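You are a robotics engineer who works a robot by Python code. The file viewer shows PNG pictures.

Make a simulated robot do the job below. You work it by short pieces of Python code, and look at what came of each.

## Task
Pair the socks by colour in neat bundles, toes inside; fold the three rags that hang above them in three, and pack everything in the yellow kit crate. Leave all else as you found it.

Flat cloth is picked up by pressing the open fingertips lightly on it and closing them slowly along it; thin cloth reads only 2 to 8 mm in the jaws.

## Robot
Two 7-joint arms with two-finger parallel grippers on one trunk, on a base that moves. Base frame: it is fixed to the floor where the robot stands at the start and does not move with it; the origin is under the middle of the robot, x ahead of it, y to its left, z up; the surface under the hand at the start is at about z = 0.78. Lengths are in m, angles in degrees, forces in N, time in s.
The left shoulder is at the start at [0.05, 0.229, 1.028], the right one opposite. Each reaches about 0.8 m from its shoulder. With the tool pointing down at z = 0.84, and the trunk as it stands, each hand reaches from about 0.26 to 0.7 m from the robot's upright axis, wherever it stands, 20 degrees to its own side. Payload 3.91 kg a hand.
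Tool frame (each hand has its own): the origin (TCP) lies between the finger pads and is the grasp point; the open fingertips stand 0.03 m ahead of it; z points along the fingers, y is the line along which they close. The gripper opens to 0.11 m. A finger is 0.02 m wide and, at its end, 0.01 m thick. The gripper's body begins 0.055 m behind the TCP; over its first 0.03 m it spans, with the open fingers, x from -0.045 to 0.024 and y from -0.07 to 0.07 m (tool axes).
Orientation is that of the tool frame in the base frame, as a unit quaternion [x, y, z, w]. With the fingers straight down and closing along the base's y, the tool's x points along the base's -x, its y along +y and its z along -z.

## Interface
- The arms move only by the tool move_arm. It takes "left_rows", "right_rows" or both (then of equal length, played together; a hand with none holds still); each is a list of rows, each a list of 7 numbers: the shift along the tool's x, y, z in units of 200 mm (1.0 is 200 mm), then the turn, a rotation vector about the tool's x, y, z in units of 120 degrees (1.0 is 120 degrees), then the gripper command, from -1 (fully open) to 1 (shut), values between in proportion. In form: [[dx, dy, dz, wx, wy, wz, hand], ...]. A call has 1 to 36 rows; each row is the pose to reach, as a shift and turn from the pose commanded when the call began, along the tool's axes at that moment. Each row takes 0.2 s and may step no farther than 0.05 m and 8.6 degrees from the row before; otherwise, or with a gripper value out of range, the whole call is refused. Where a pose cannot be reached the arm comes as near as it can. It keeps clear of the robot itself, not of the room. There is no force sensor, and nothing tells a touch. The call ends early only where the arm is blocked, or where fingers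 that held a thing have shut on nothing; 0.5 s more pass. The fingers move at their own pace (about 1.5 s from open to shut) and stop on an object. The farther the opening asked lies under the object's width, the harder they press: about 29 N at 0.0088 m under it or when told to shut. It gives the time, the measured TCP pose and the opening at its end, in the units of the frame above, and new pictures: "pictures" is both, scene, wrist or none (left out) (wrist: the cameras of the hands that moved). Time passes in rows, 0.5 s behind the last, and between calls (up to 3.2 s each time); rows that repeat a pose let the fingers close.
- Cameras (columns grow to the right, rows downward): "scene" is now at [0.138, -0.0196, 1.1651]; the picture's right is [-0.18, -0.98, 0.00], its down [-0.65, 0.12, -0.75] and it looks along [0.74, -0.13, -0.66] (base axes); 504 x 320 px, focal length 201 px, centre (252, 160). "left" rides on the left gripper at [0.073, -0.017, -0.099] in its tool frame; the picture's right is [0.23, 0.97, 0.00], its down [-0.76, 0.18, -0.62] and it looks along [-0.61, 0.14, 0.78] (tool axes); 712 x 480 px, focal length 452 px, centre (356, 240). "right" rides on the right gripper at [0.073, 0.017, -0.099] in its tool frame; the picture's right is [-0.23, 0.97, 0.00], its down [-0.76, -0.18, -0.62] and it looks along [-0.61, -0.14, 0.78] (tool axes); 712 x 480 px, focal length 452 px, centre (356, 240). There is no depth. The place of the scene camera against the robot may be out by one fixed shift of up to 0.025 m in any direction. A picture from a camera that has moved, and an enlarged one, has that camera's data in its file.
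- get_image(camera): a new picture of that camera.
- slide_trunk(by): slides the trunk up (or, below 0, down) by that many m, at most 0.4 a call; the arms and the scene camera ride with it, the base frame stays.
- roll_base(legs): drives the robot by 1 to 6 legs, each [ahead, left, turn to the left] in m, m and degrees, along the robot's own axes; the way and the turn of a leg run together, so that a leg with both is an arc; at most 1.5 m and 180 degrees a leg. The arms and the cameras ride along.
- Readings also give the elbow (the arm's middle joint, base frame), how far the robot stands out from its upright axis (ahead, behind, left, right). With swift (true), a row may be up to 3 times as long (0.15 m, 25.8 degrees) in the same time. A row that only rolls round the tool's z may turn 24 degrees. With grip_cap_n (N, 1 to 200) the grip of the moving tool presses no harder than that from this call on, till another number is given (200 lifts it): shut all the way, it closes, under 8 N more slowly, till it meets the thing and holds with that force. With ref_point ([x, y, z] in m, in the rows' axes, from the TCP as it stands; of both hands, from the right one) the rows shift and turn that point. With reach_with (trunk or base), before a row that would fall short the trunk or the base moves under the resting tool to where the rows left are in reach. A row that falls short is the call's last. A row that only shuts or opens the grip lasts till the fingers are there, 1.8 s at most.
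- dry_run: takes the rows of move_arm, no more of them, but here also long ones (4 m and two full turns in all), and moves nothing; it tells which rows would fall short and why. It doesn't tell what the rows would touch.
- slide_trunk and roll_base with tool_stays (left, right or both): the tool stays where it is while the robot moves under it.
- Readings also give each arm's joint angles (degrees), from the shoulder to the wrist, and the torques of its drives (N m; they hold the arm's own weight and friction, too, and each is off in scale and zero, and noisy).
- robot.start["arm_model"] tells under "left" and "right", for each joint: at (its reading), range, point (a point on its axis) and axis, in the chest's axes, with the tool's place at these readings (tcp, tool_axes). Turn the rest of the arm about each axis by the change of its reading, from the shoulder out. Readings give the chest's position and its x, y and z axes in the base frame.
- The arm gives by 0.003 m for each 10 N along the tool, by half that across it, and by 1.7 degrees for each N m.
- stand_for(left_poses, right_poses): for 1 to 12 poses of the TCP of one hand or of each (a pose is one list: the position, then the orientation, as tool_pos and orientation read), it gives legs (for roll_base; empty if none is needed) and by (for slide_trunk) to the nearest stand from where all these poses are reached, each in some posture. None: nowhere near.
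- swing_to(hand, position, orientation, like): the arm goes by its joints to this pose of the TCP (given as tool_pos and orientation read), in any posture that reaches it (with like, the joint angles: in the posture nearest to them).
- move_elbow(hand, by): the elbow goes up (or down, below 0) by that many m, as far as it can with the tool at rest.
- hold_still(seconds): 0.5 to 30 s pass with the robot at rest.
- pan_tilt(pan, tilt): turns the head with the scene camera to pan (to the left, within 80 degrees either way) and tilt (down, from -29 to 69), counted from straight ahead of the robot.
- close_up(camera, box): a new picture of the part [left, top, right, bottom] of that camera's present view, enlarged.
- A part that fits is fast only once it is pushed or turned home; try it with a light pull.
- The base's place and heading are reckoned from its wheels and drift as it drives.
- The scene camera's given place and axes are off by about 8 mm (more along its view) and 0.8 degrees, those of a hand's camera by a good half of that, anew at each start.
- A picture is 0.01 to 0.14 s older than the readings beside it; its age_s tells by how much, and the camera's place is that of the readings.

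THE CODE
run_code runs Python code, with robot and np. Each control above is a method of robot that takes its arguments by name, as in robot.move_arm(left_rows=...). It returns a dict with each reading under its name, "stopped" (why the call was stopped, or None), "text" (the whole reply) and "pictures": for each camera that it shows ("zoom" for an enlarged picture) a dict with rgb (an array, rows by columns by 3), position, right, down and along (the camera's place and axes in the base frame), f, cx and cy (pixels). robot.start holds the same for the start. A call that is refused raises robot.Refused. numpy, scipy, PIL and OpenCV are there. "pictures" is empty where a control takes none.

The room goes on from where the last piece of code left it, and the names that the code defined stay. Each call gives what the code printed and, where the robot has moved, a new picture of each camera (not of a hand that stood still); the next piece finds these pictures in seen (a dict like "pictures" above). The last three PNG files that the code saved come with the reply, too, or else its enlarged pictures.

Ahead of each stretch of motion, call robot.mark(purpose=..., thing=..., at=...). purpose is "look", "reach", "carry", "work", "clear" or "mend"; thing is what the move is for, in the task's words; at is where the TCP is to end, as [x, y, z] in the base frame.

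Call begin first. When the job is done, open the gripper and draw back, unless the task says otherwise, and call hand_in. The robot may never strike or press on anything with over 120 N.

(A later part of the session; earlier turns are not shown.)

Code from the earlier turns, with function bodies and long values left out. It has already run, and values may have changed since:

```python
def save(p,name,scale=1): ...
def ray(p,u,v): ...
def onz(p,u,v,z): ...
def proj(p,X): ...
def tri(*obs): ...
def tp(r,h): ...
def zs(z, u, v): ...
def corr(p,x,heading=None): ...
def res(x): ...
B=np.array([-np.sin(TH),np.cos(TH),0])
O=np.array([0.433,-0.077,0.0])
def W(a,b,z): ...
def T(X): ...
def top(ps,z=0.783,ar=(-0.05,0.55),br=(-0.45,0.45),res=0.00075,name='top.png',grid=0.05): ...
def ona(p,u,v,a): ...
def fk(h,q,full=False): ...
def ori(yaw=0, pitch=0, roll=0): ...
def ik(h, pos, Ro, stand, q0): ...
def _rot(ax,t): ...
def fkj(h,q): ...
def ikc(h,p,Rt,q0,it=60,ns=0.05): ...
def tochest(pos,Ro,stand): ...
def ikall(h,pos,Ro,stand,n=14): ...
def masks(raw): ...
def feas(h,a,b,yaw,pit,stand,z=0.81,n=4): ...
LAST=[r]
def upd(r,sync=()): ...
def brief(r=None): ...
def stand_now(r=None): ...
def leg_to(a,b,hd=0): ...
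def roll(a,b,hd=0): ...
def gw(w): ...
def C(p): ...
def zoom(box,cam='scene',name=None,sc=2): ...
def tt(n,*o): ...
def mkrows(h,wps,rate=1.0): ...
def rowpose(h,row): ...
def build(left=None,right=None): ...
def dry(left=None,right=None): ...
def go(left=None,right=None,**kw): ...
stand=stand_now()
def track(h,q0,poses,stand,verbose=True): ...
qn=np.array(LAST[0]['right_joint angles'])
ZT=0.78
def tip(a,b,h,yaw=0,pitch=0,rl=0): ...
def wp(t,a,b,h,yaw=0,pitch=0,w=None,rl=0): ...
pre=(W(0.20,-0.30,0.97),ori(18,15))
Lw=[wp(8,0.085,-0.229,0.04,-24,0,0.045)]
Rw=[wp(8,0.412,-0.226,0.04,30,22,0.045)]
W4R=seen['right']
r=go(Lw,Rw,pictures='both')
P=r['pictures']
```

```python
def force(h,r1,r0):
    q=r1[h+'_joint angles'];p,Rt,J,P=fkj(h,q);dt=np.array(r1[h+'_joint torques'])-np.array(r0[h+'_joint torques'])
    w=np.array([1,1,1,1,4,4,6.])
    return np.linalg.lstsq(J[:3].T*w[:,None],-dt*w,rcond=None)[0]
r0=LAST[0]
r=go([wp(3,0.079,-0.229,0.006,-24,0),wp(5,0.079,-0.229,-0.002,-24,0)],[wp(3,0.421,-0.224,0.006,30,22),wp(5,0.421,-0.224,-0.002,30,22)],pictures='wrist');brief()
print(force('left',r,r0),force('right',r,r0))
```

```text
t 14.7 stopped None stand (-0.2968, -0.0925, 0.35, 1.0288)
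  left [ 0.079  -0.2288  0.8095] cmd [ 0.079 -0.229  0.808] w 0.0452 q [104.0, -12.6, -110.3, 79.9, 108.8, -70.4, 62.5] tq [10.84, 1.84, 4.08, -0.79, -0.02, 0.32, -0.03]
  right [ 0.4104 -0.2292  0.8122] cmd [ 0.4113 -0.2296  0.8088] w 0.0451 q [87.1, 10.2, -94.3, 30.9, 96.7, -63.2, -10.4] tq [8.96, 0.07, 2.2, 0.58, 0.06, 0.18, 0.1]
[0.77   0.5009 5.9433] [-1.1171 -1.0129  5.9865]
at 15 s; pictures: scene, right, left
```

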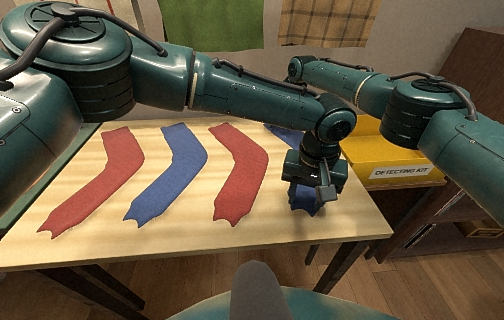

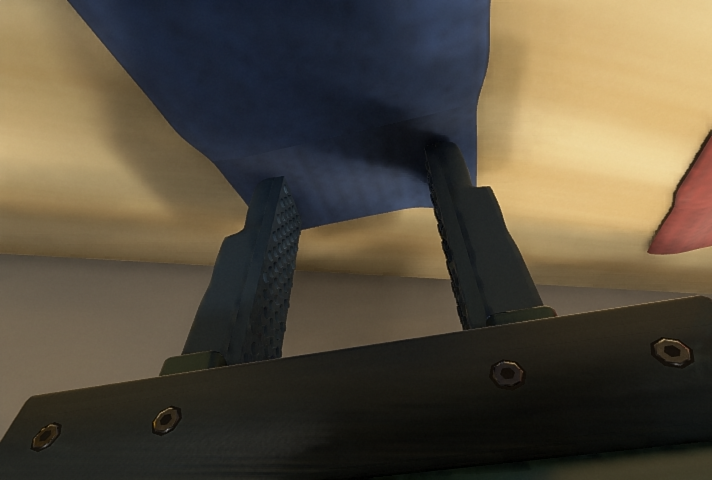

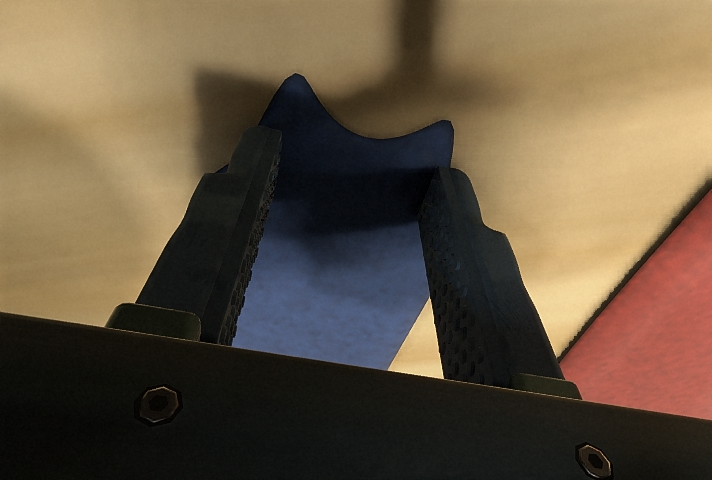

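```python
def close(hands,n=7,g=1.0,**kw):
    w={h:[(n,None,None,g),(n+1,None,None,g)] for h in hands}
    return go(w.get('left'),w.get('right'),**kw)
r=close(('left','right'),pictures='wrist');brief()
```

```text
t 18.2 stopped None stand (-0.2967, -0.0924, 0.35, 1.0286)
  left [ 0.0785 -0.2288  0.8095] cmd [ 0.079 -0.229  0.808] w 0.0035 q [104.0, -12.5, -110.2, 80.1, 108.6, -70.4, 62.7] tq [10.54, 2.14, 3.91, -1.44, -0.08, 0.2, -0.13]
  right [ 0.4106 -0.2288  0.8123] cmd [ 0.4113 -0.2296  0.8088] w 0.0036 q [87.1, 9.8, -94.0, 30.2, 96.5, -63.6, -10.7] tq [8.64, -0.91, 2.15, 0.63, 0.04, 0.03, 0.0]
at 18 s; pictures: scene, right, left
```

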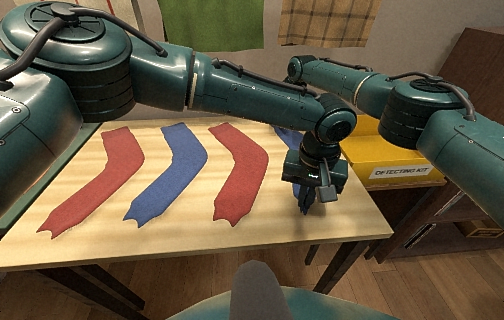

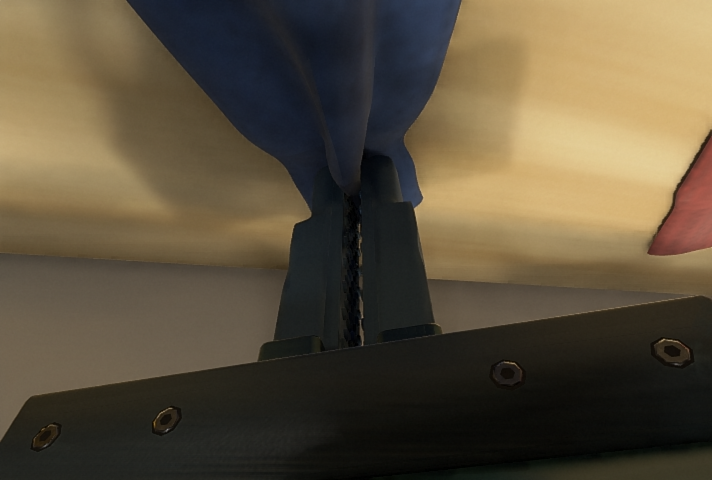

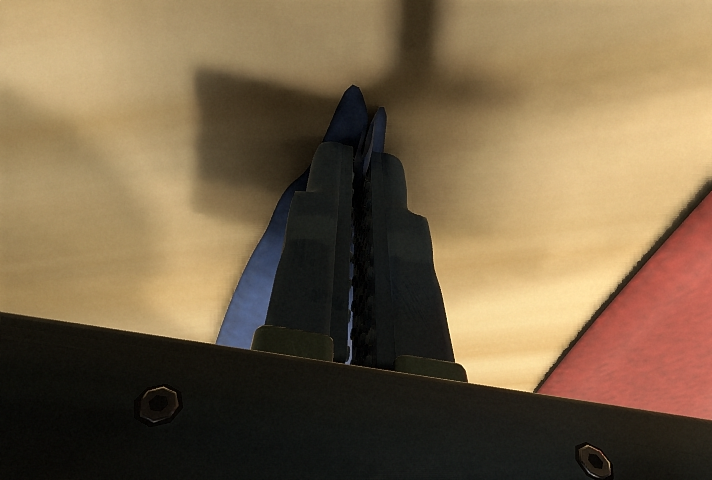

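```python
robot.mark(purpose='carry',thing='blue sock',at=list(W(0.08,0.13,0.82)))
Lw=[wp(2,0.078,-0.229,0.03,-24,0),wp(7,0.025,-0.215,0.15,-24,0)];Rw=[wp(2,0.418,-0.224,0.03,30,22),wp(7,0.365,-0.21,0.15,30,22)]
d=dry(Lw,Rw)
if 'every row' in d['text']:
    r=go(Lw,Rw,pictures='both');brief()
    z=zoom([200,90,400,220],name='a.png')
```

```text
7 rows every row is in reach
t 20.0 stopped None stand (-0.2967, -0.0925, 0.35, 1.0293)
  left [ 0.0253 -0.215   0.9603] cmd [ 0.025 -0.215  0.96 ] w 0.0035 q [120.0, -6.7, -95.5, 89.0, 120.3, -82.6, 68.0] tq [10.22, 3.67, 4.95, -2.51, 0.03, 0.15, -0.11]
  right [ 0.3547 -0.2153  0.9596] cmd [ 0.3553 -0.2156  0.9608] w 0.0036 q [103.6, 21.2, -95.1, 57.3, 98.4, -75.2, 6.5] tq [10.75, -0.33, 5.21, -1.01, 0.13, 0.26, -0.07]
at 20 s; pictures: scene, right, left, a.png
```

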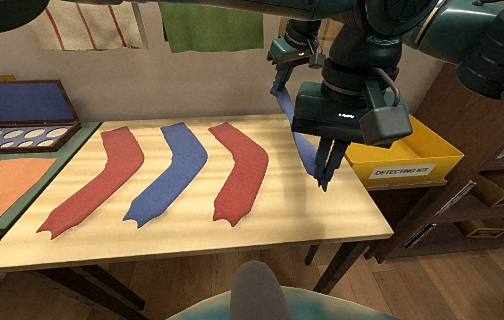

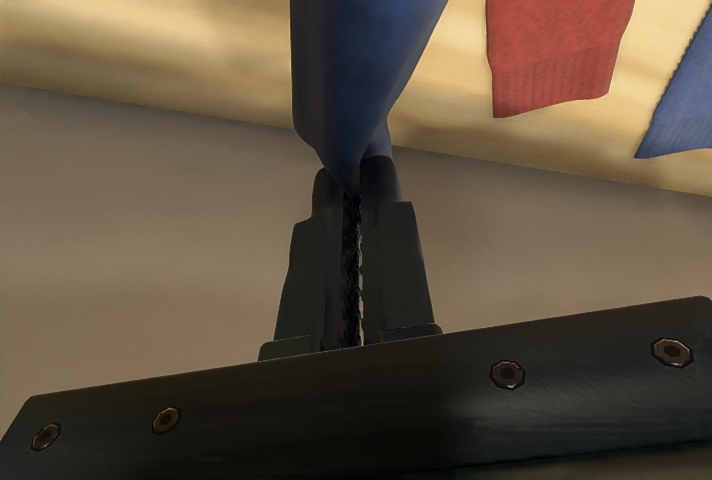

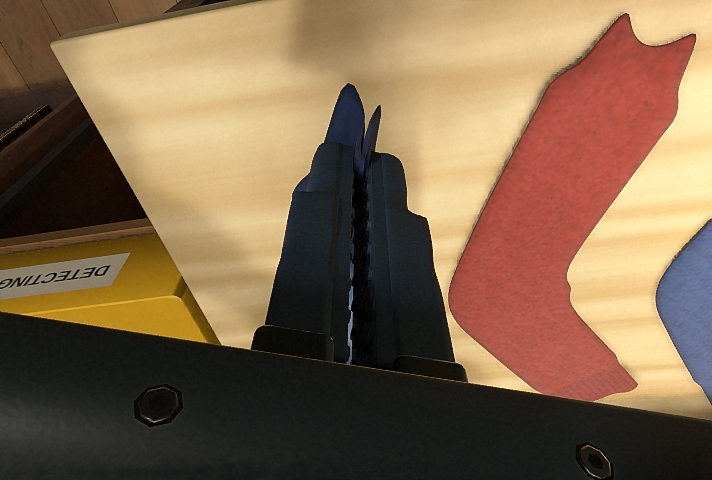

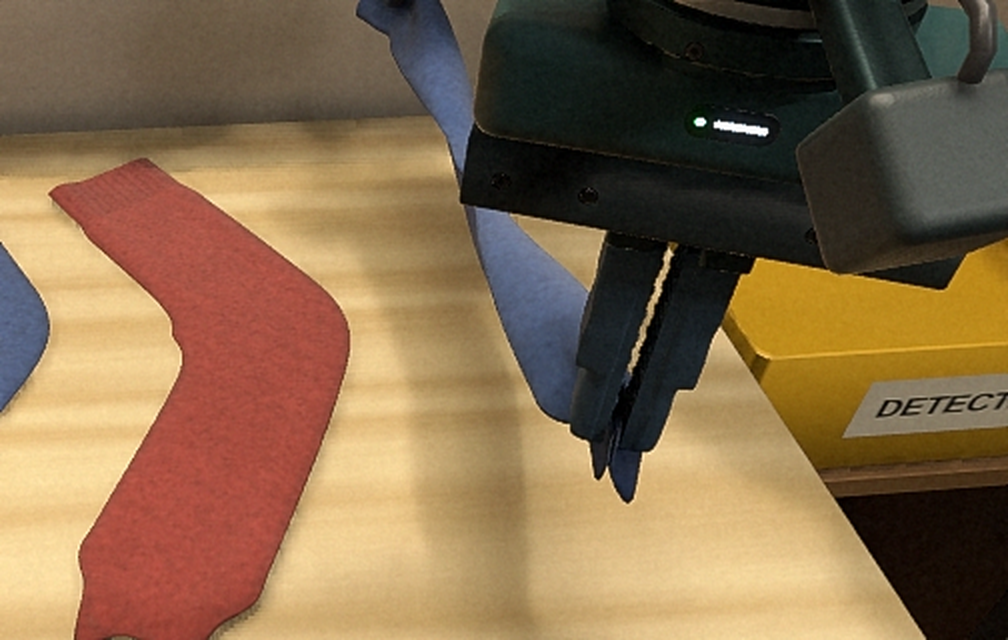

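```python
def onb(p,u,v,b):
    o,d=ray(p,u,v);t=(b-(o-O)@B)/(d@B);return T(o+t*d)
for b in (-0.20,-0.215,-0.23): print(onb(z,279,210,b))
print(ona(z,279,210,0.19),ona(z,279,210,0.17))
print(T(z['position']))
z=zoom([280,120,360,200],name='a.png')
```

```text
[ 0.0322 -0.2     0.933 ]
[ 0.0613 -0.215   0.9011]
[ 0.0903 -0.23    0.8692]
[ 0.19   -0.2814  0.7598] [ 0.17   -0.2711  0.7817]
[-0.1732 -0.0939  1.1584]
at 20 s; pictures: a.png
```

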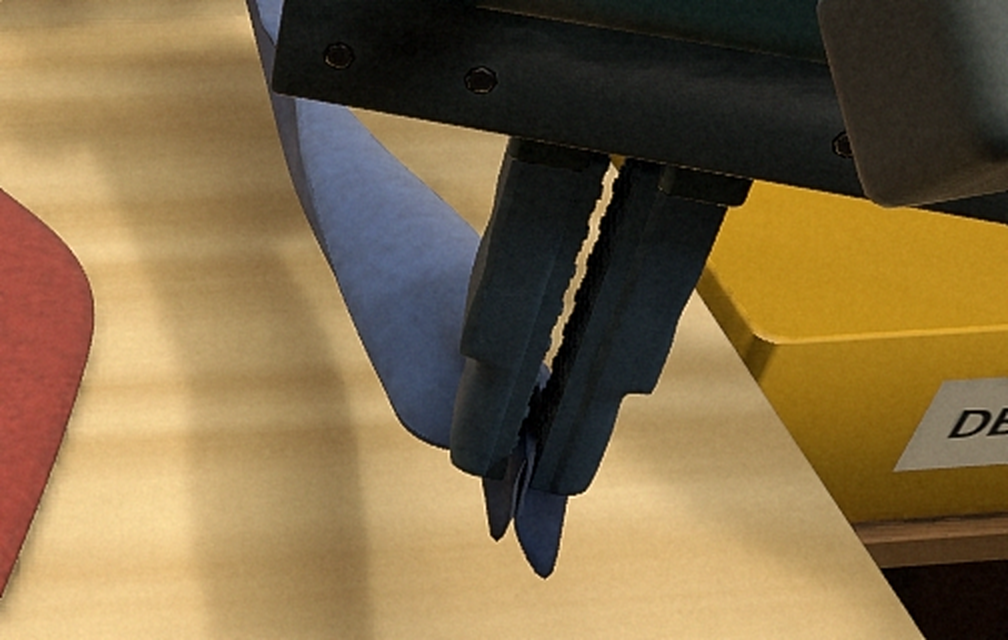

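```python
r=roll(-0.294,0.185);brief()
S4=C(r['pictures']['scene']);z=zoom([180,90,380,220],name='a.png')
wl=robot.get_image(camera='left')['pictures']['left'];wr=robot.get_image(camera='right')['pictures']['right']
_=top([S4,z],br=(-0.2,0.45),name='b.png')
_=top([wl],br=(-0.2,0.45),name='c.png')
```

```text
t 23.2 stopped None stand (-0.2898, 0.188, -0.25, 1.0292)
  left [0.0289 0.0605 0.9599] cmd [0.0289 0.0605 0.9599] w 0.0035 q [119.9, -6.7, -95.5, 89.1, 120.2, -82.5, 68.0] tq [10.56, 4.05, 4.8, -2.37, 0.0, 0.17, -0.08]
  right [0.3585 0.0582 0.9593] cmd [0.3585 0.0582 0.9593] w 0.0036 q [103.6, 21.1, -95.1, 57.3, 98.3, -75.2, 6.5] tq [11.16, 0.31, 5.3, -1.0, 0.08, 0.31, -0.07]
at 24 s; pictures: scene, right, left, a.png, b.png, c.png
```

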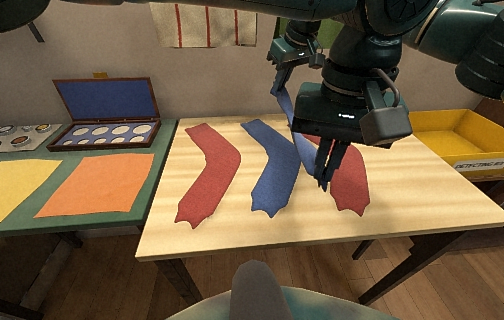

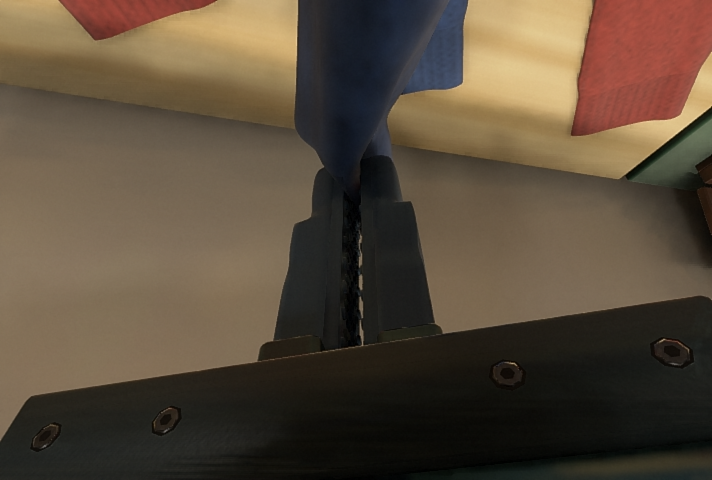

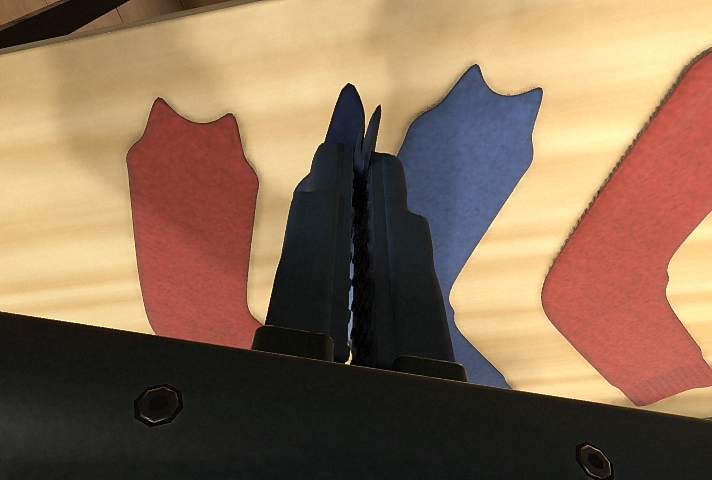

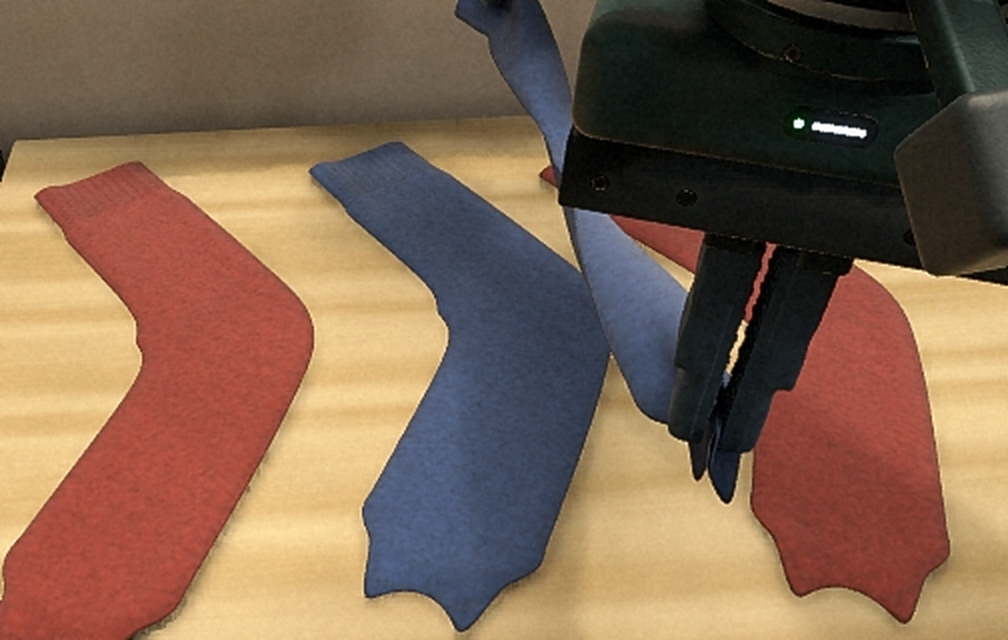

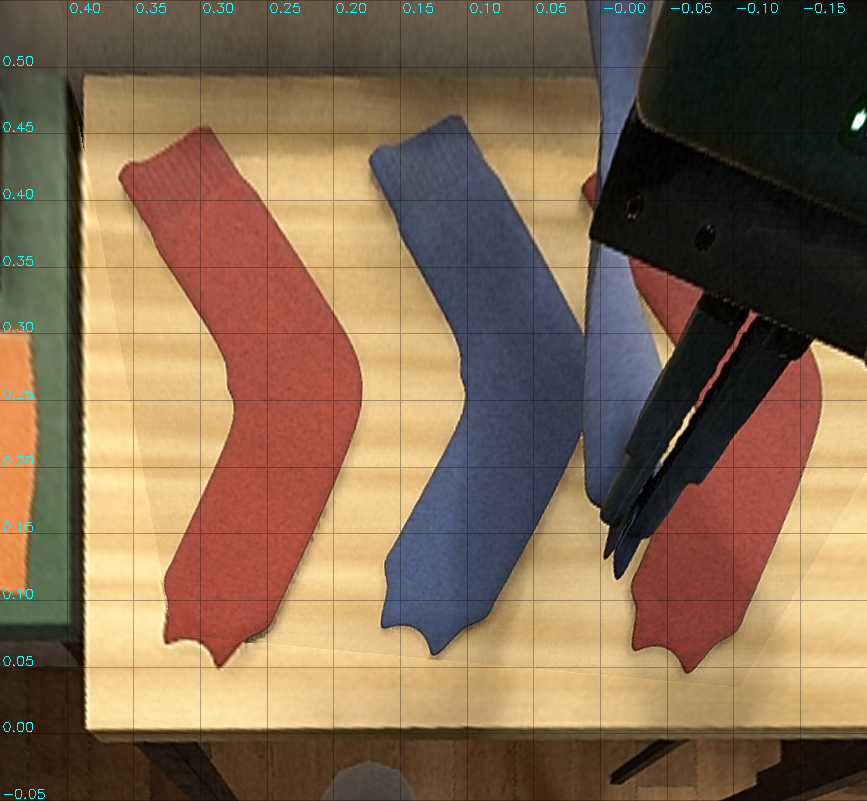

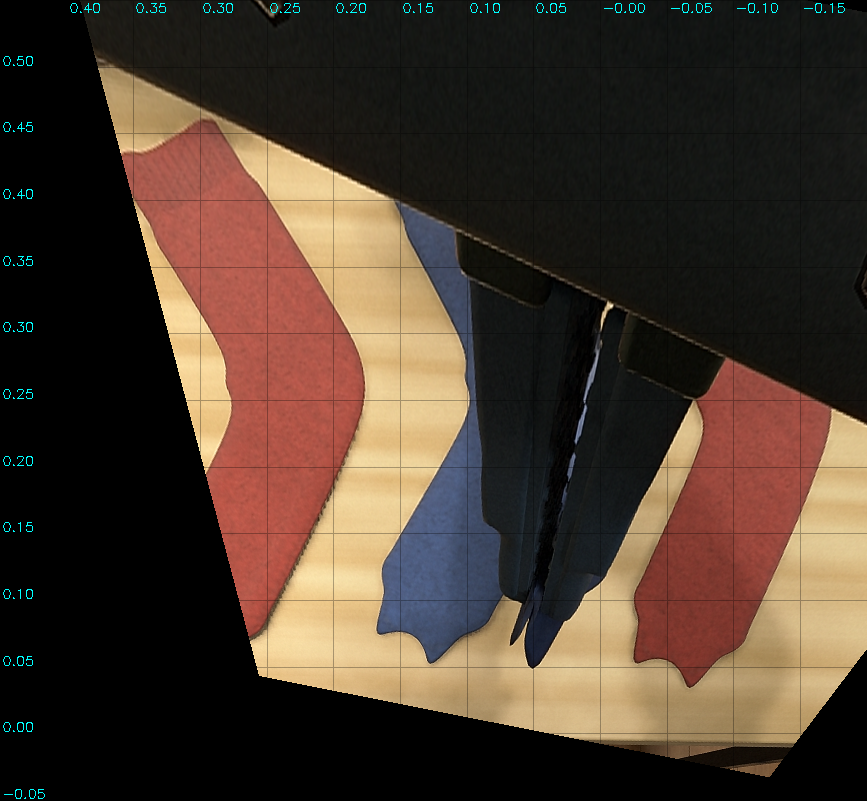

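```python
Lw=[wp(4,0.078,0.068,0.095,-26,0),wp(7,0.087,0.10,0.05,-27,0)];Rw=[wp(4,0.419,0.06,0.095,28,26),wp(7,0.428,0.092,0.05,27,28)]
d=dry(Lw+[wp(10,0.087,0.135,0.003,-27,0)],Rw+[wp(10,0.428,0.126,0.003,27,28)])
if 'every row' in d['text']:
    r=go(Lw,Rw,pictures='both');brief()
    z=zoom([200,100,380,220],name='a.png')
```

```text
10 rows every row is in reach
t 25.5 stopped None stand (-0.2898, 0.1876, -0.25, 1.0293)
  left [0.0863 0.0996 0.8599] cmd [0.087 0.1   0.86 ] w 0.0035 q [109.6, -1.3, -106.4, 91.3, 109.7, -73.7, 60.1] tq [12.32, 1.89, 5.19, -1.84, 0.03, 0.13, -0.17]
  right [0.4146 0.0853 0.8598] cmd [0.4155 0.0856 0.8602] w 0.0036 q [91.6, 11.7, -95.0, 41.7, 93.0, -59.9, 3.4] tq [12.16, 0.55, 4.48, 0.09, 0.08, 0.35, -0.04]
at 26 s; pictures: scene, right, left, a.png
```

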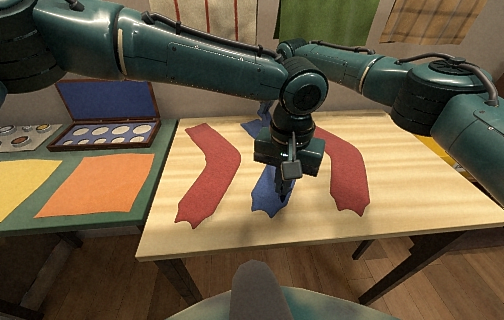

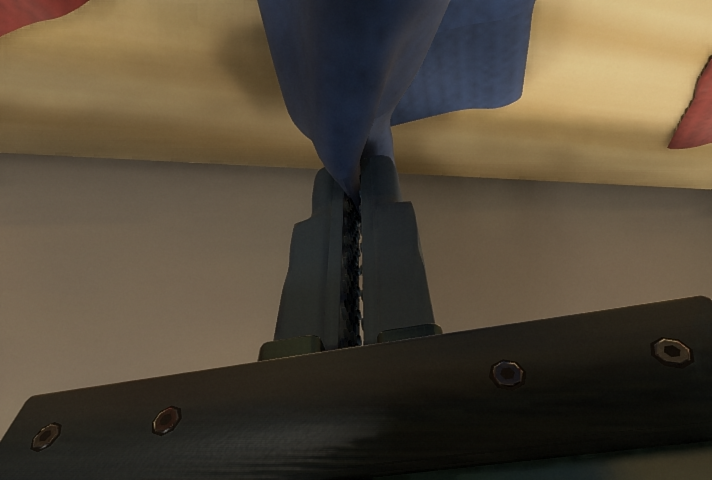

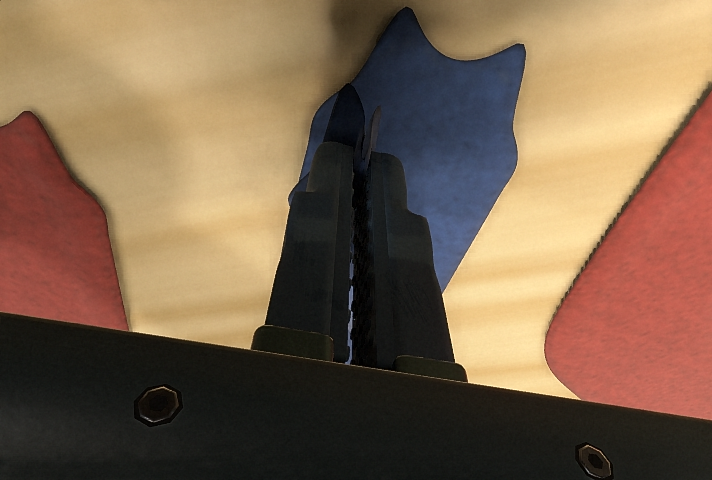

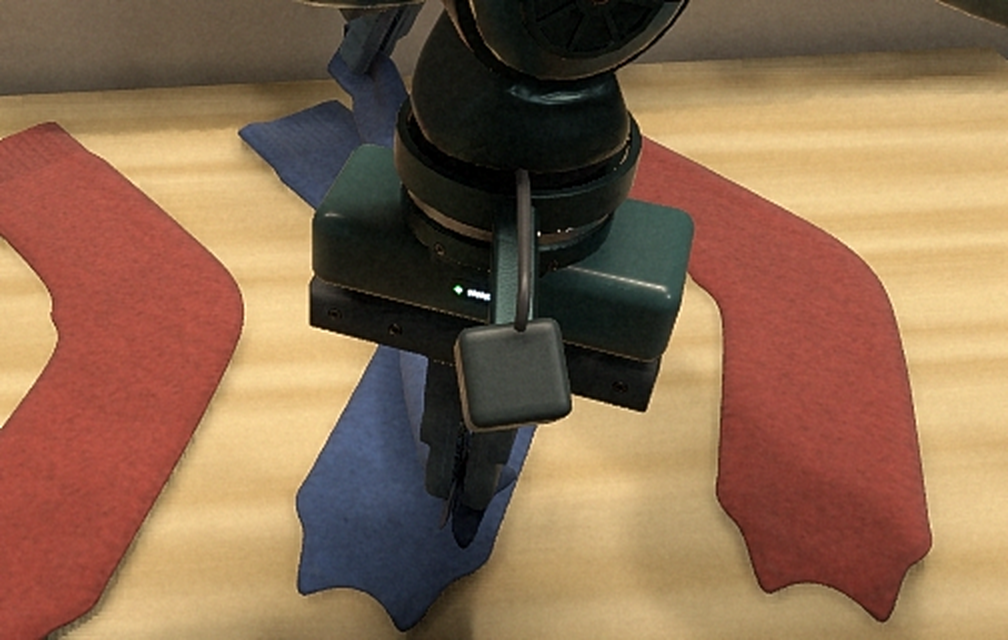

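```python
r0=LAST[0]
Lw=[wp(3,0.087,0.131,0.016,-27,0),wp(5,0.087,0.135,0.002,-27,0,0.0),wp(10,0.087,0.135,0.002,-27,0,0.05)]
Rw=[wp(3,0.428,0.122,0.016,27,28),wp(5,0.428,0.126,0.002,27,28,0.0),wp(10,0.428,0.126,0.002,27,28,0.05)]
r=go(Lw,Rw,pictures='both');brief();print(force('left',r,r0),force('right',r,r0))
z=zoom([200,100,380,220],name='a.png')
```

```text
t 34.1 stopped None stand (-0.2898, 0.1876, -0.15, 1.0289)
  left [0.0865 0.1344 0.8126] cmd [0.087 0.135 0.812] w 0.0501 q [106.7, 3.2, -112.0, 97.3, 105.2, -67.9, 60.6] tq [12.42, 2.04, 5.12, -1.14, -0.02, 0.25, -0.08]
  right [0.4151 0.1193 0.8133] cmd [0.4155 0.1196 0.8122] w 0.0504 q [86.8, 5.3, -95.0, 35.6, 90.3, -56.5, 4.0] tq [11.3, 1.06, 3.03, 0.02, 0.03, 0.18, 0.06]
[-0.0357  0.3957  0.3079] [-0.1811  0.6559  1.8007]
at 34 s; pictures: scene, right, left, a.png
```

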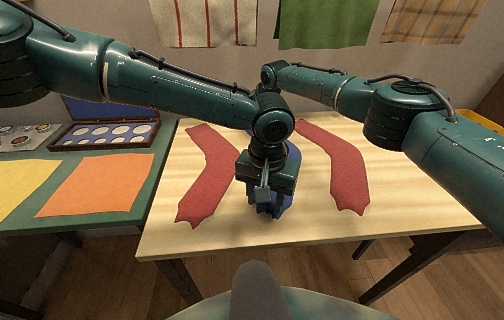

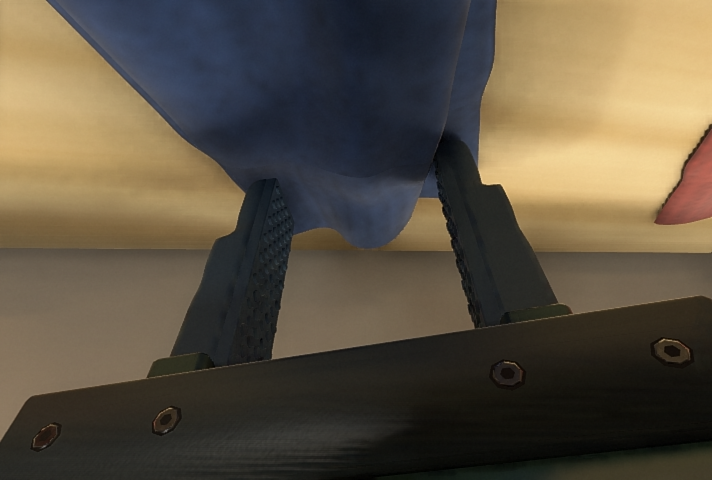

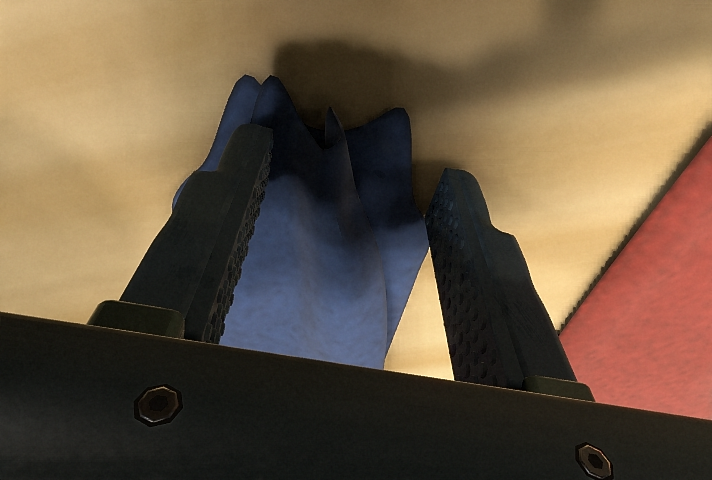

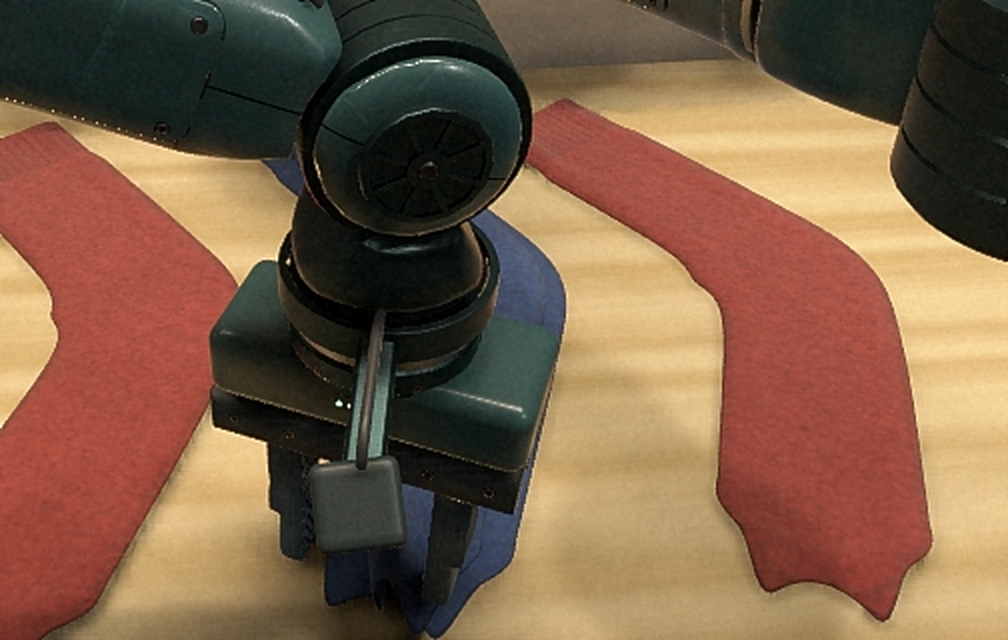

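```python
robot.mark(purpose='clear',thing='blue socks',at=list(W(0.07,0.15,0.91)))
Lw=[wp(2,0.087,0.135,0.025,-27,0,0.05),wp(6,0.08,0.15,0.10,-24,12,0.085)]
Rw=[wp(2,0.426,0.125,0.025,27,28,0.05),wp(6,0.385,0.10,0.085,27,20,0.085)]
r=go(Lw,Rw,pictures='both');brief()
z=zoom([200,100,380,220],name='a.png')
_=top([r['pictures']['left']],br=(-0.1,0.3),ar=(0,0.5),res=0.0006,name='b.png')
_=top([r['pictures']['right']],br=(-0.1,0.3),ar=(0,0.5),res=0.0006,name='c.png')
```

```text
t 35.9 stopped None stand (-0.2898, 0.1876, -0.25, 1.0296)
  left [0.0744 0.1519 0.9111] cmd [0.0743 0.1525 0.911 ] w 0.0849 q [119.8, 11.5, -105.3, 110.8, 103.4, -68.5, 71.4] tq [10.69, 1.56, 5.26, -2.25, -0.11, 0.23, -0.14]
  right [0.3754 0.0939 0.8955] cmd [0.3759 0.0953 0.8959] w 0.0852 q [97.3, 13.1, -96.8, 49.1, 95.5, -70.8, 9.1] tq [11.47, -0.28, 4.71, -1.18, 0.08, 0.3, -0.02]
at 36 s; pictures: scene, right, left, a.png, b.png, c.png
```

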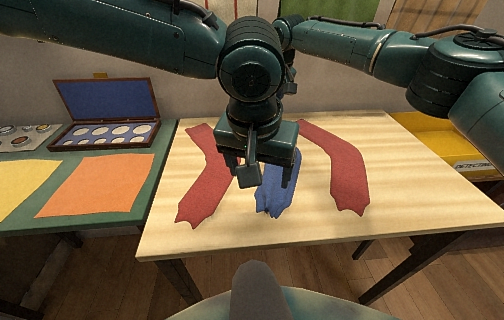

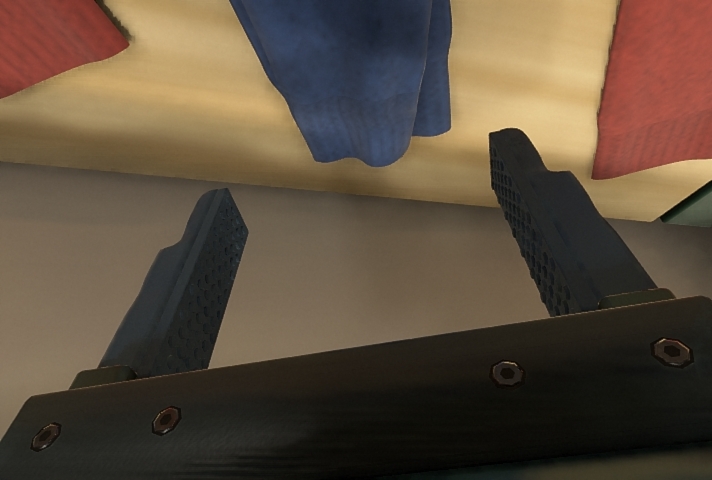

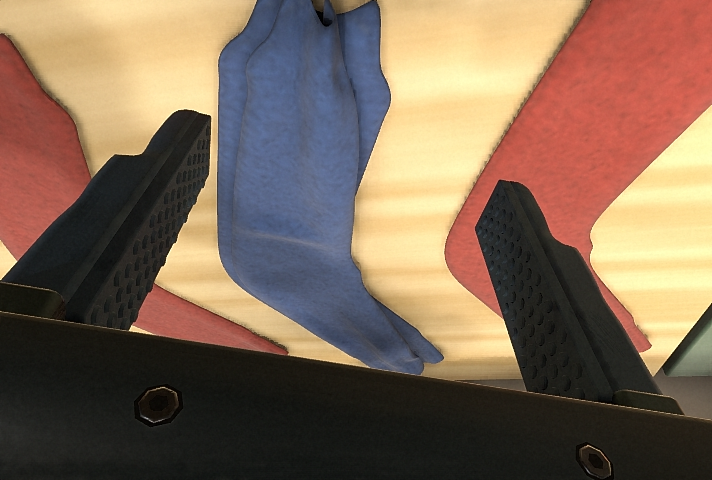

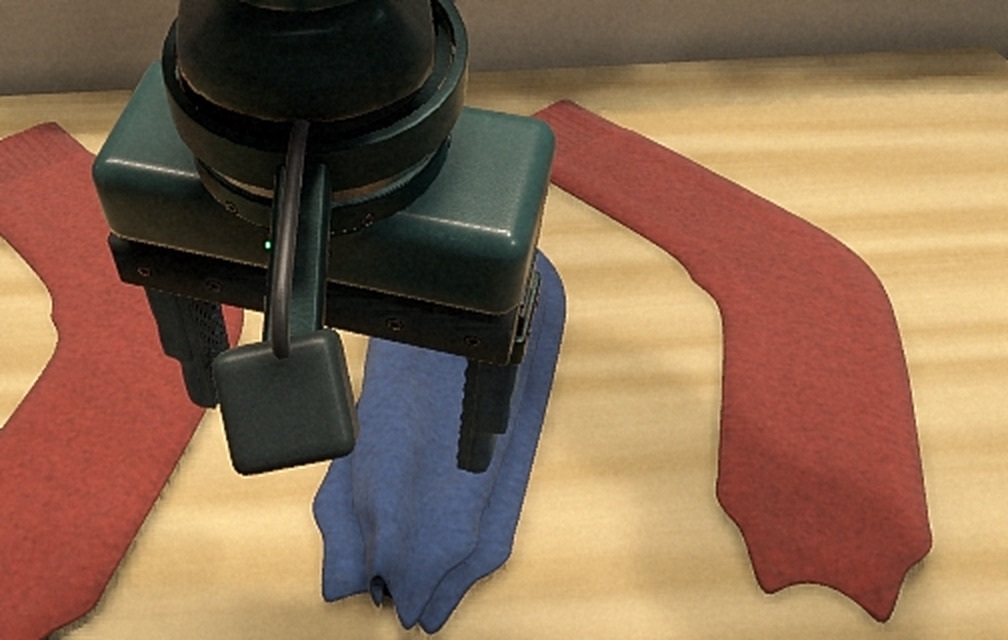

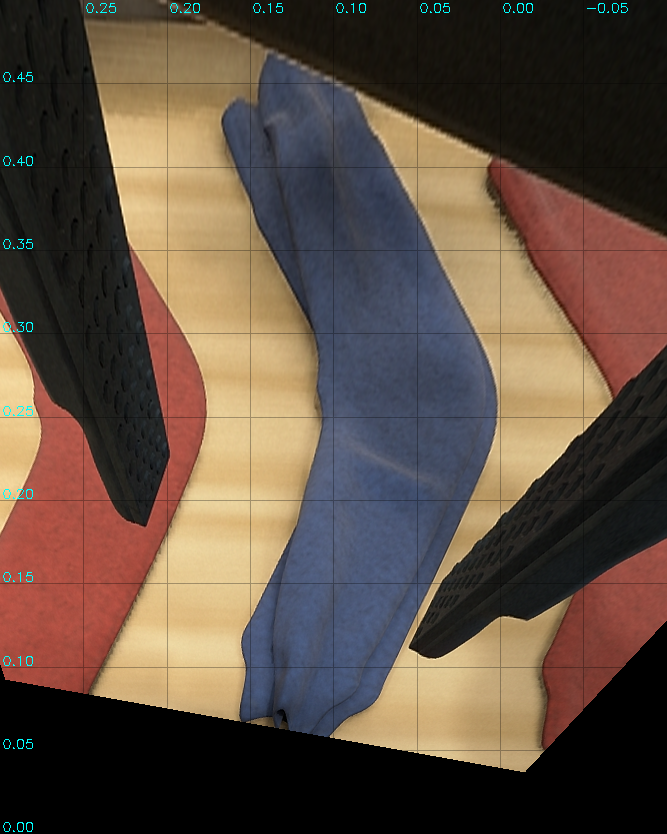

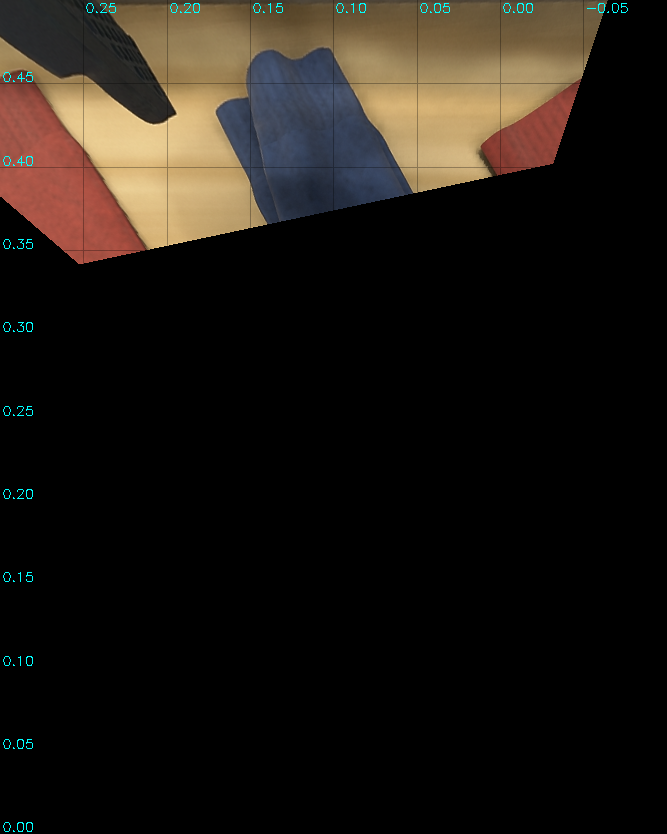

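```python
stand=stand_now()
ql=LAST[0]['left_joint angles'];qr=LAST[0]['right_joint angles']
print('left');_=track('left',ql,[tip(0.0925,0.1155,0,63),tip(-0.035,0.125,0.015,63),tip(0.05,0.08,0.09,73,0,20),tip(0.13,0.07,0.02,83,0,40)],stand)
for y0,y1,rl in ((117,97,-40),(-63,-83,40)):
    print('right',y0);_=track('right',qr,[tip(0.27,-0.13,0.12,(27+y0)/2),tip(0.31,0.14,0,y0),tip(0.2,0.09,0.1,(y0+y1)/2,0,rl/2),tip(0.1,0.08,0.03,y1,0,rl)],stand)
Lw=[wp(9,0.0925,0.1155,0.04,55,0,0.045),wp(12,0.0925,0.1155,-0.002,63,0,0.045),wp(17,-0.035,0.125,0.015,63),wp(22,0.05,0.08,0.09,73,0,rl=20),wp(27,0.13,0.07,0.02,83,0,rl=40)]
Rw=[wp(9,0.27,-0.15,0.12,65,0,0.045)]
d=dry(Lw,Rw)
```

```text
left
     [0.0925 0.1155 0.81  ] [ 101.    1. -107.   93.  100.  -73.  152.] 0.0 elbow [0.36 0.22 0.05]
     [-0.035  0.125  0.825] [ 127.   -8. -117.  116.  116.  -49.  169.] 0.0 elbow [0.3  0.17 0.17]
     [0.0598 0.077  0.8982] [ 112.  -10. -108.   74.  135.  -87.  148.] 0.0 elbow [0.33 0.16 0.11]
     [0.1491 0.0676 0.823 ] [  83.  -21.  -90.   28.  113. -113.  137.] 23.6 elbow [ 0.33  0.1  -0.03]
right 117
     [ 0.27 -0.13  0.93] [103.  43. -95.  69.  97. -97. -47.] 0.0 elbow [ 0.28 -0.43  0.05]
     [0.31 0.14 0.81] [ 89.   3. -95.  44.  93. -86. -76.] 0.0 elbow [ 0.36 -0.23 -0.01]
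     [0.1902 0.087  0.9082] [100.  36. -91. 108.  83. -80. -34.] 0.0 elbow [ 0.31 -0.4   0.04]
     [0.0809 0.0776 0.833 ] [  88.   41. -102.  142.   39.  -88.    8.] 4.5 elbow [ 0.3  -0.42 -0.01]
right -63
     [ 0.27 -0.13  0.93] [104.  43. -97.  69.  99. -96.  43.] 0.0 elbow [ 0.28 -0.43  0.06]
     [0.31 0.14 0.81] [ 90.   3. -97.  44.  95. -85. 103.] 0.0 elbow [ 0.36 -0.22 -0.  ]
     [0.1902 0.087  0.9082] [101.  36. -93. 108.  83. -79. 146.] 0.0 elbow [ 0.31 -0.4   0.05]
     [0.0809 0.0776 0.833 ] [  55.   39.  -70.  142.   29. -103.  166.] 4.4 elbow [ 0.26 -0.41 -0.14]
Traceback (most recent call last):
  File "code27", line 8, in <module>
    d=dry(Lw,Rw)
  File "code14", line 45, in dry
    o=build(left,right);r=robot.dry_run(**{h+'_rows':v.tolist() for h,v in o.items()});print(len(list(o.values())[0]),'rows',r['text']);return r
                          ~~~~~~~~~~~~~^^^^^^^^^^^^^^^^^^^^^^^^^^^^^^^^^^^^^^^^^^^^^^^
Refused: the rows must be a list of 1 to 36 entries
at 36 s; pictures: none, as the robot has not moved
```

```python
print('left');_=track('left',ql,[tip(0.0925,0.1155,0,-117),tip(-0.035,0.125,0.015,-117),tip(0.05,0.08,0.09,-107,0,-15),tip(0.13,0.07,0.02,-97,0,-30)],stand)
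Lw=[wp(10,0.0925,0.1155,0.03,-110,0,0.045),wp(12,0.0925,0.1155,-0.002,-117,0,0.045),wp(16,-0.035,0.125,0.015,-117),wp(20,0.05,0.08,0.09,-107,0,rl=-15),wp(24,0.13,0.07,0.02,-97,0,rl=-30)]
d=dry(Lw,Rw)
```

```text
left
     [0.0925 0.1155 0.81  ] [  95.    3. -101.   93.   95.  -79.  -27.] 0.0 elbow [0.36 0.22 0.02]
     [-0.035  0.125  0.825] [ 98.   1. -98. 116.  93. -79.  -3.] 0.0 elbow [0.36 0.22 0.04]
     [0.0574 0.0777 0.899 ] [100.  -6. -91.  79. 114. -95. -21.] 0.0 elbow [0.35 0.17 0.05]
     [0.1449 0.0682 0.826 ] [  85.  -21.  -90.   32.  108. -108.  -41.] 1.6 elbow [ 0.33  0.1  -0.02]
31 rows every row is in reach
at 36 s; pictures: scene
```

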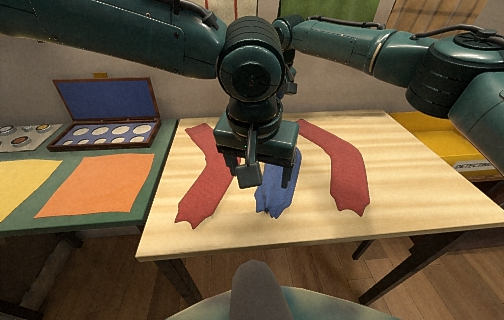

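```python
robot.mark(purpose='reach',thing='toes of the blue socks',at=list(tip(0.0925,0.1155,0,-117)[0]))
r=go([wp(13,0.0925,0.1155,0.025,-117,0,0.045)],[wp(10,0.27,-0.14,0.12,65,0,0.045)],pictures='both');brief()
_=top([r['pictures']['left']],br=(0.02,0.22),ar=(0,0.2),res=0.0003,name='b.png',grid=0.02)
z=zoom([200,100,380,220],name='a.png')
```

```text
t 39.2 stopped None stand (-0.2898, 0.1876, -0.25, 1.0293)
  left [0.092  0.1153 0.8354] cmd [0.0925 0.1155 0.835 ] w 0.0449 q [102.6, 2.2, -103.9, 93.1, 102.2, -76.3, -29.2] tq [12.48, 1.39, 5.8, -0.61, -0.12, 0.19, -0.06]
  right [ 0.2694 -0.1409  0.93  ] cmd [ 0.27 -0.14  0.93] w 0.045 q [105.1, 43.6, -99.1, 67.7, 99.7, -95.2, -41.3] tq [9.44, -2.17, 5.41, -0.01, 0.1, -0.02, 0.06]
at 39 s; pictures: scene, right, left, b.png, a.png
```

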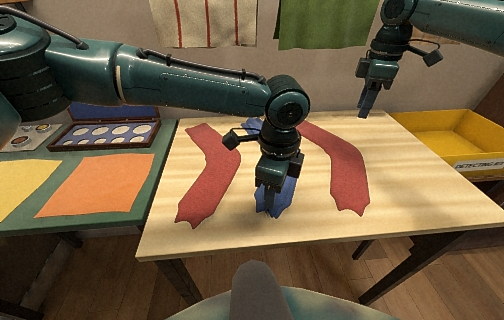

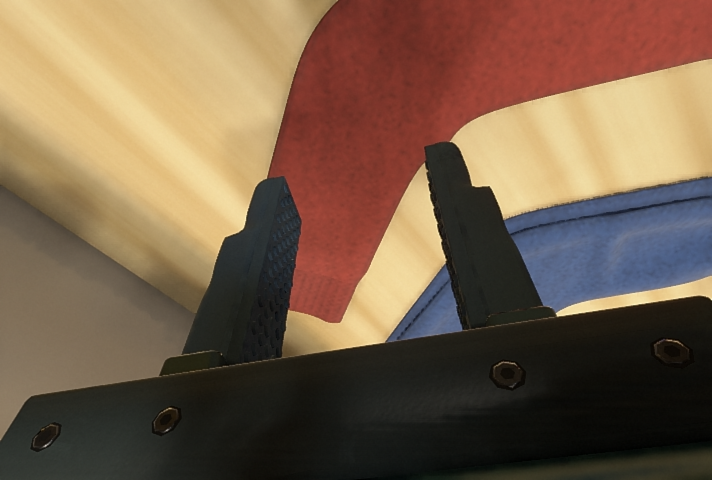

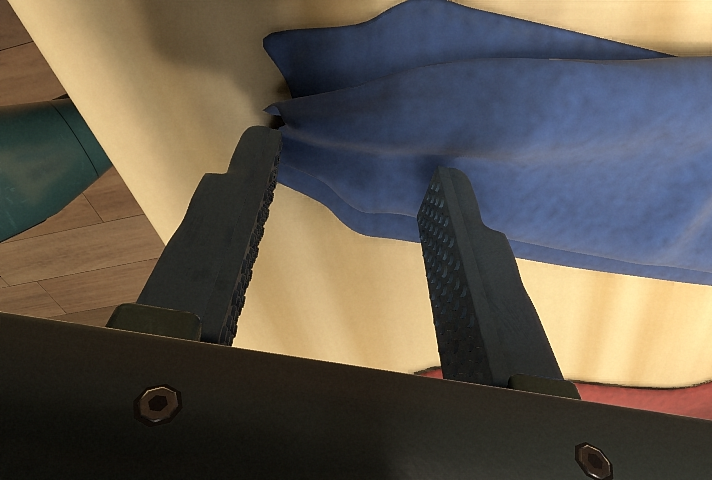

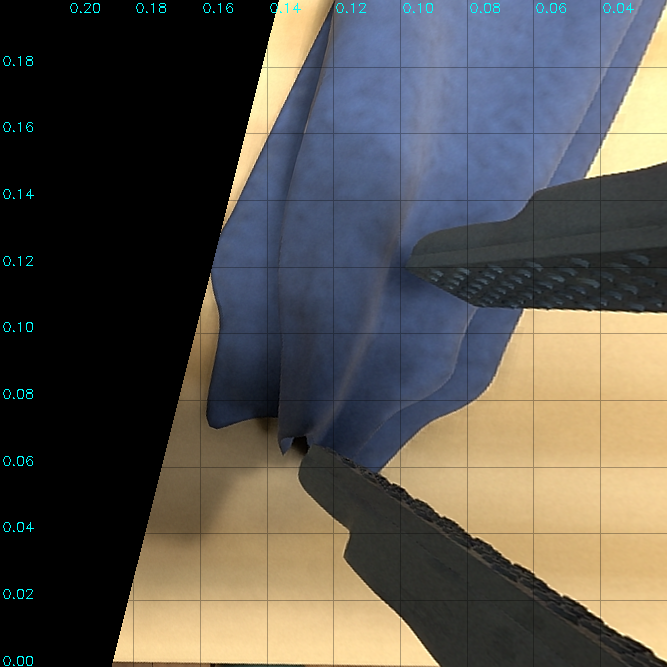

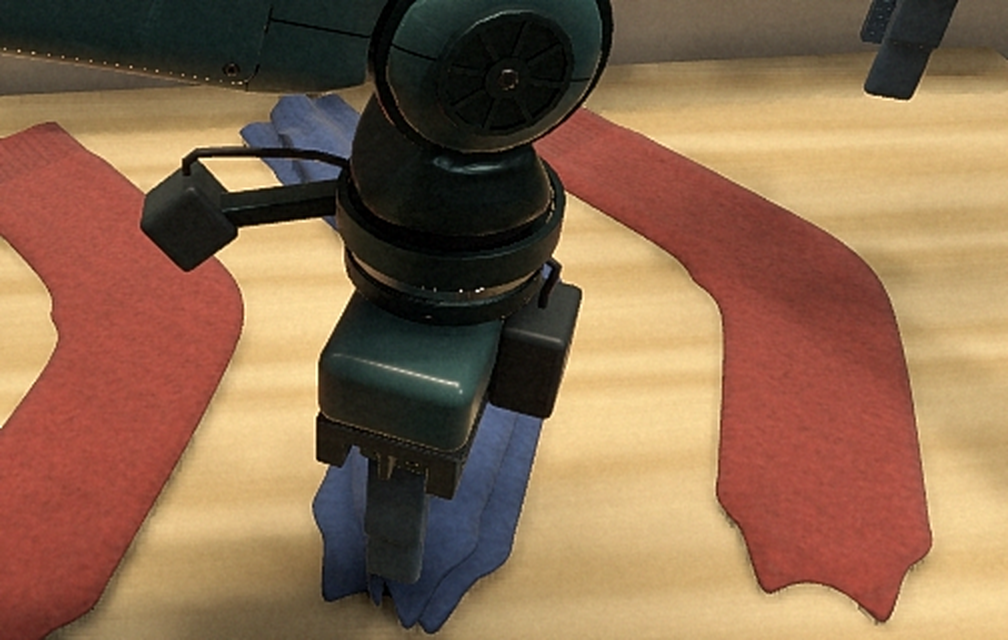

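```python
WB=r['pictures']['left']
for zz in (0.1,0.2,0.3): print(zz,[T(onz(WB,u,v,zz)) for u,v in [(65,98),(108,170),(0,240),(0,112)]])
r0=LAST[0]
r=go([wp(3,0.0935,0.115,-0.002,-117),wp(4,0.0935,0.115,-0.002,-117,0,0.045),wp(10,0.0935,0.115,-0.002,-117,0,0.0)],pictures='wrist');brief();print(force('left',r,r0))
z=zoom([220,150,330,230],name='a.png')
```

```text
0.1 [array([-0.5014,  0.0089,  0.1   ]), array([-0.5116, -0.1481,  0.1   ]), array([-0.8673, -0.2529,  0.1   ]), array([-0.6403,  0.0153,  0.1   ])]
0.2 [array([-0.428 ,  0.0304,  0.2   ]), array([-0.4371, -0.1078,  0.2   ]), array([-0.7501, -0.2   ,  0.2   ]), array([-0.5503,  0.0361,  0.2   ])]
0.3 [array([-0.3547,  0.0519,  0.3   ]), array([-0.3625, -0.0675,  0.3   ]), array([-0.6329, -0.1472,  0.3   ]), array([-0.4604,  0.0568,  0.3   ])]
t 47.1 stopped None stand (-0.2898, 0.1876, -0.25, 1.0293)
  left [0.0939 0.1136 0.8118] cmd [0.0935 0.115  0.808 ] w 0.0078 q [99.9, 1.5, -105.5, 92.1, 99.5, -74.7, -29.1] tq [9.64, 0.61, 3.44, 0.22, 0.19, 0.33, -0.09]
  right [ 0.2691 -0.1408  0.9303] cmd [ 0.27 -0.14  0.93] w 0.045 q [105.1, 43.6, -99.1, 67.7, 99.7, -95.2, -41.3] tq [9.44, -1.88, 5.48, -0.57, 0.05, 0.02, -0.02]
[1.4058 0.5871 7.8783]
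at 47 s; pictures: scene, left, a.png
```

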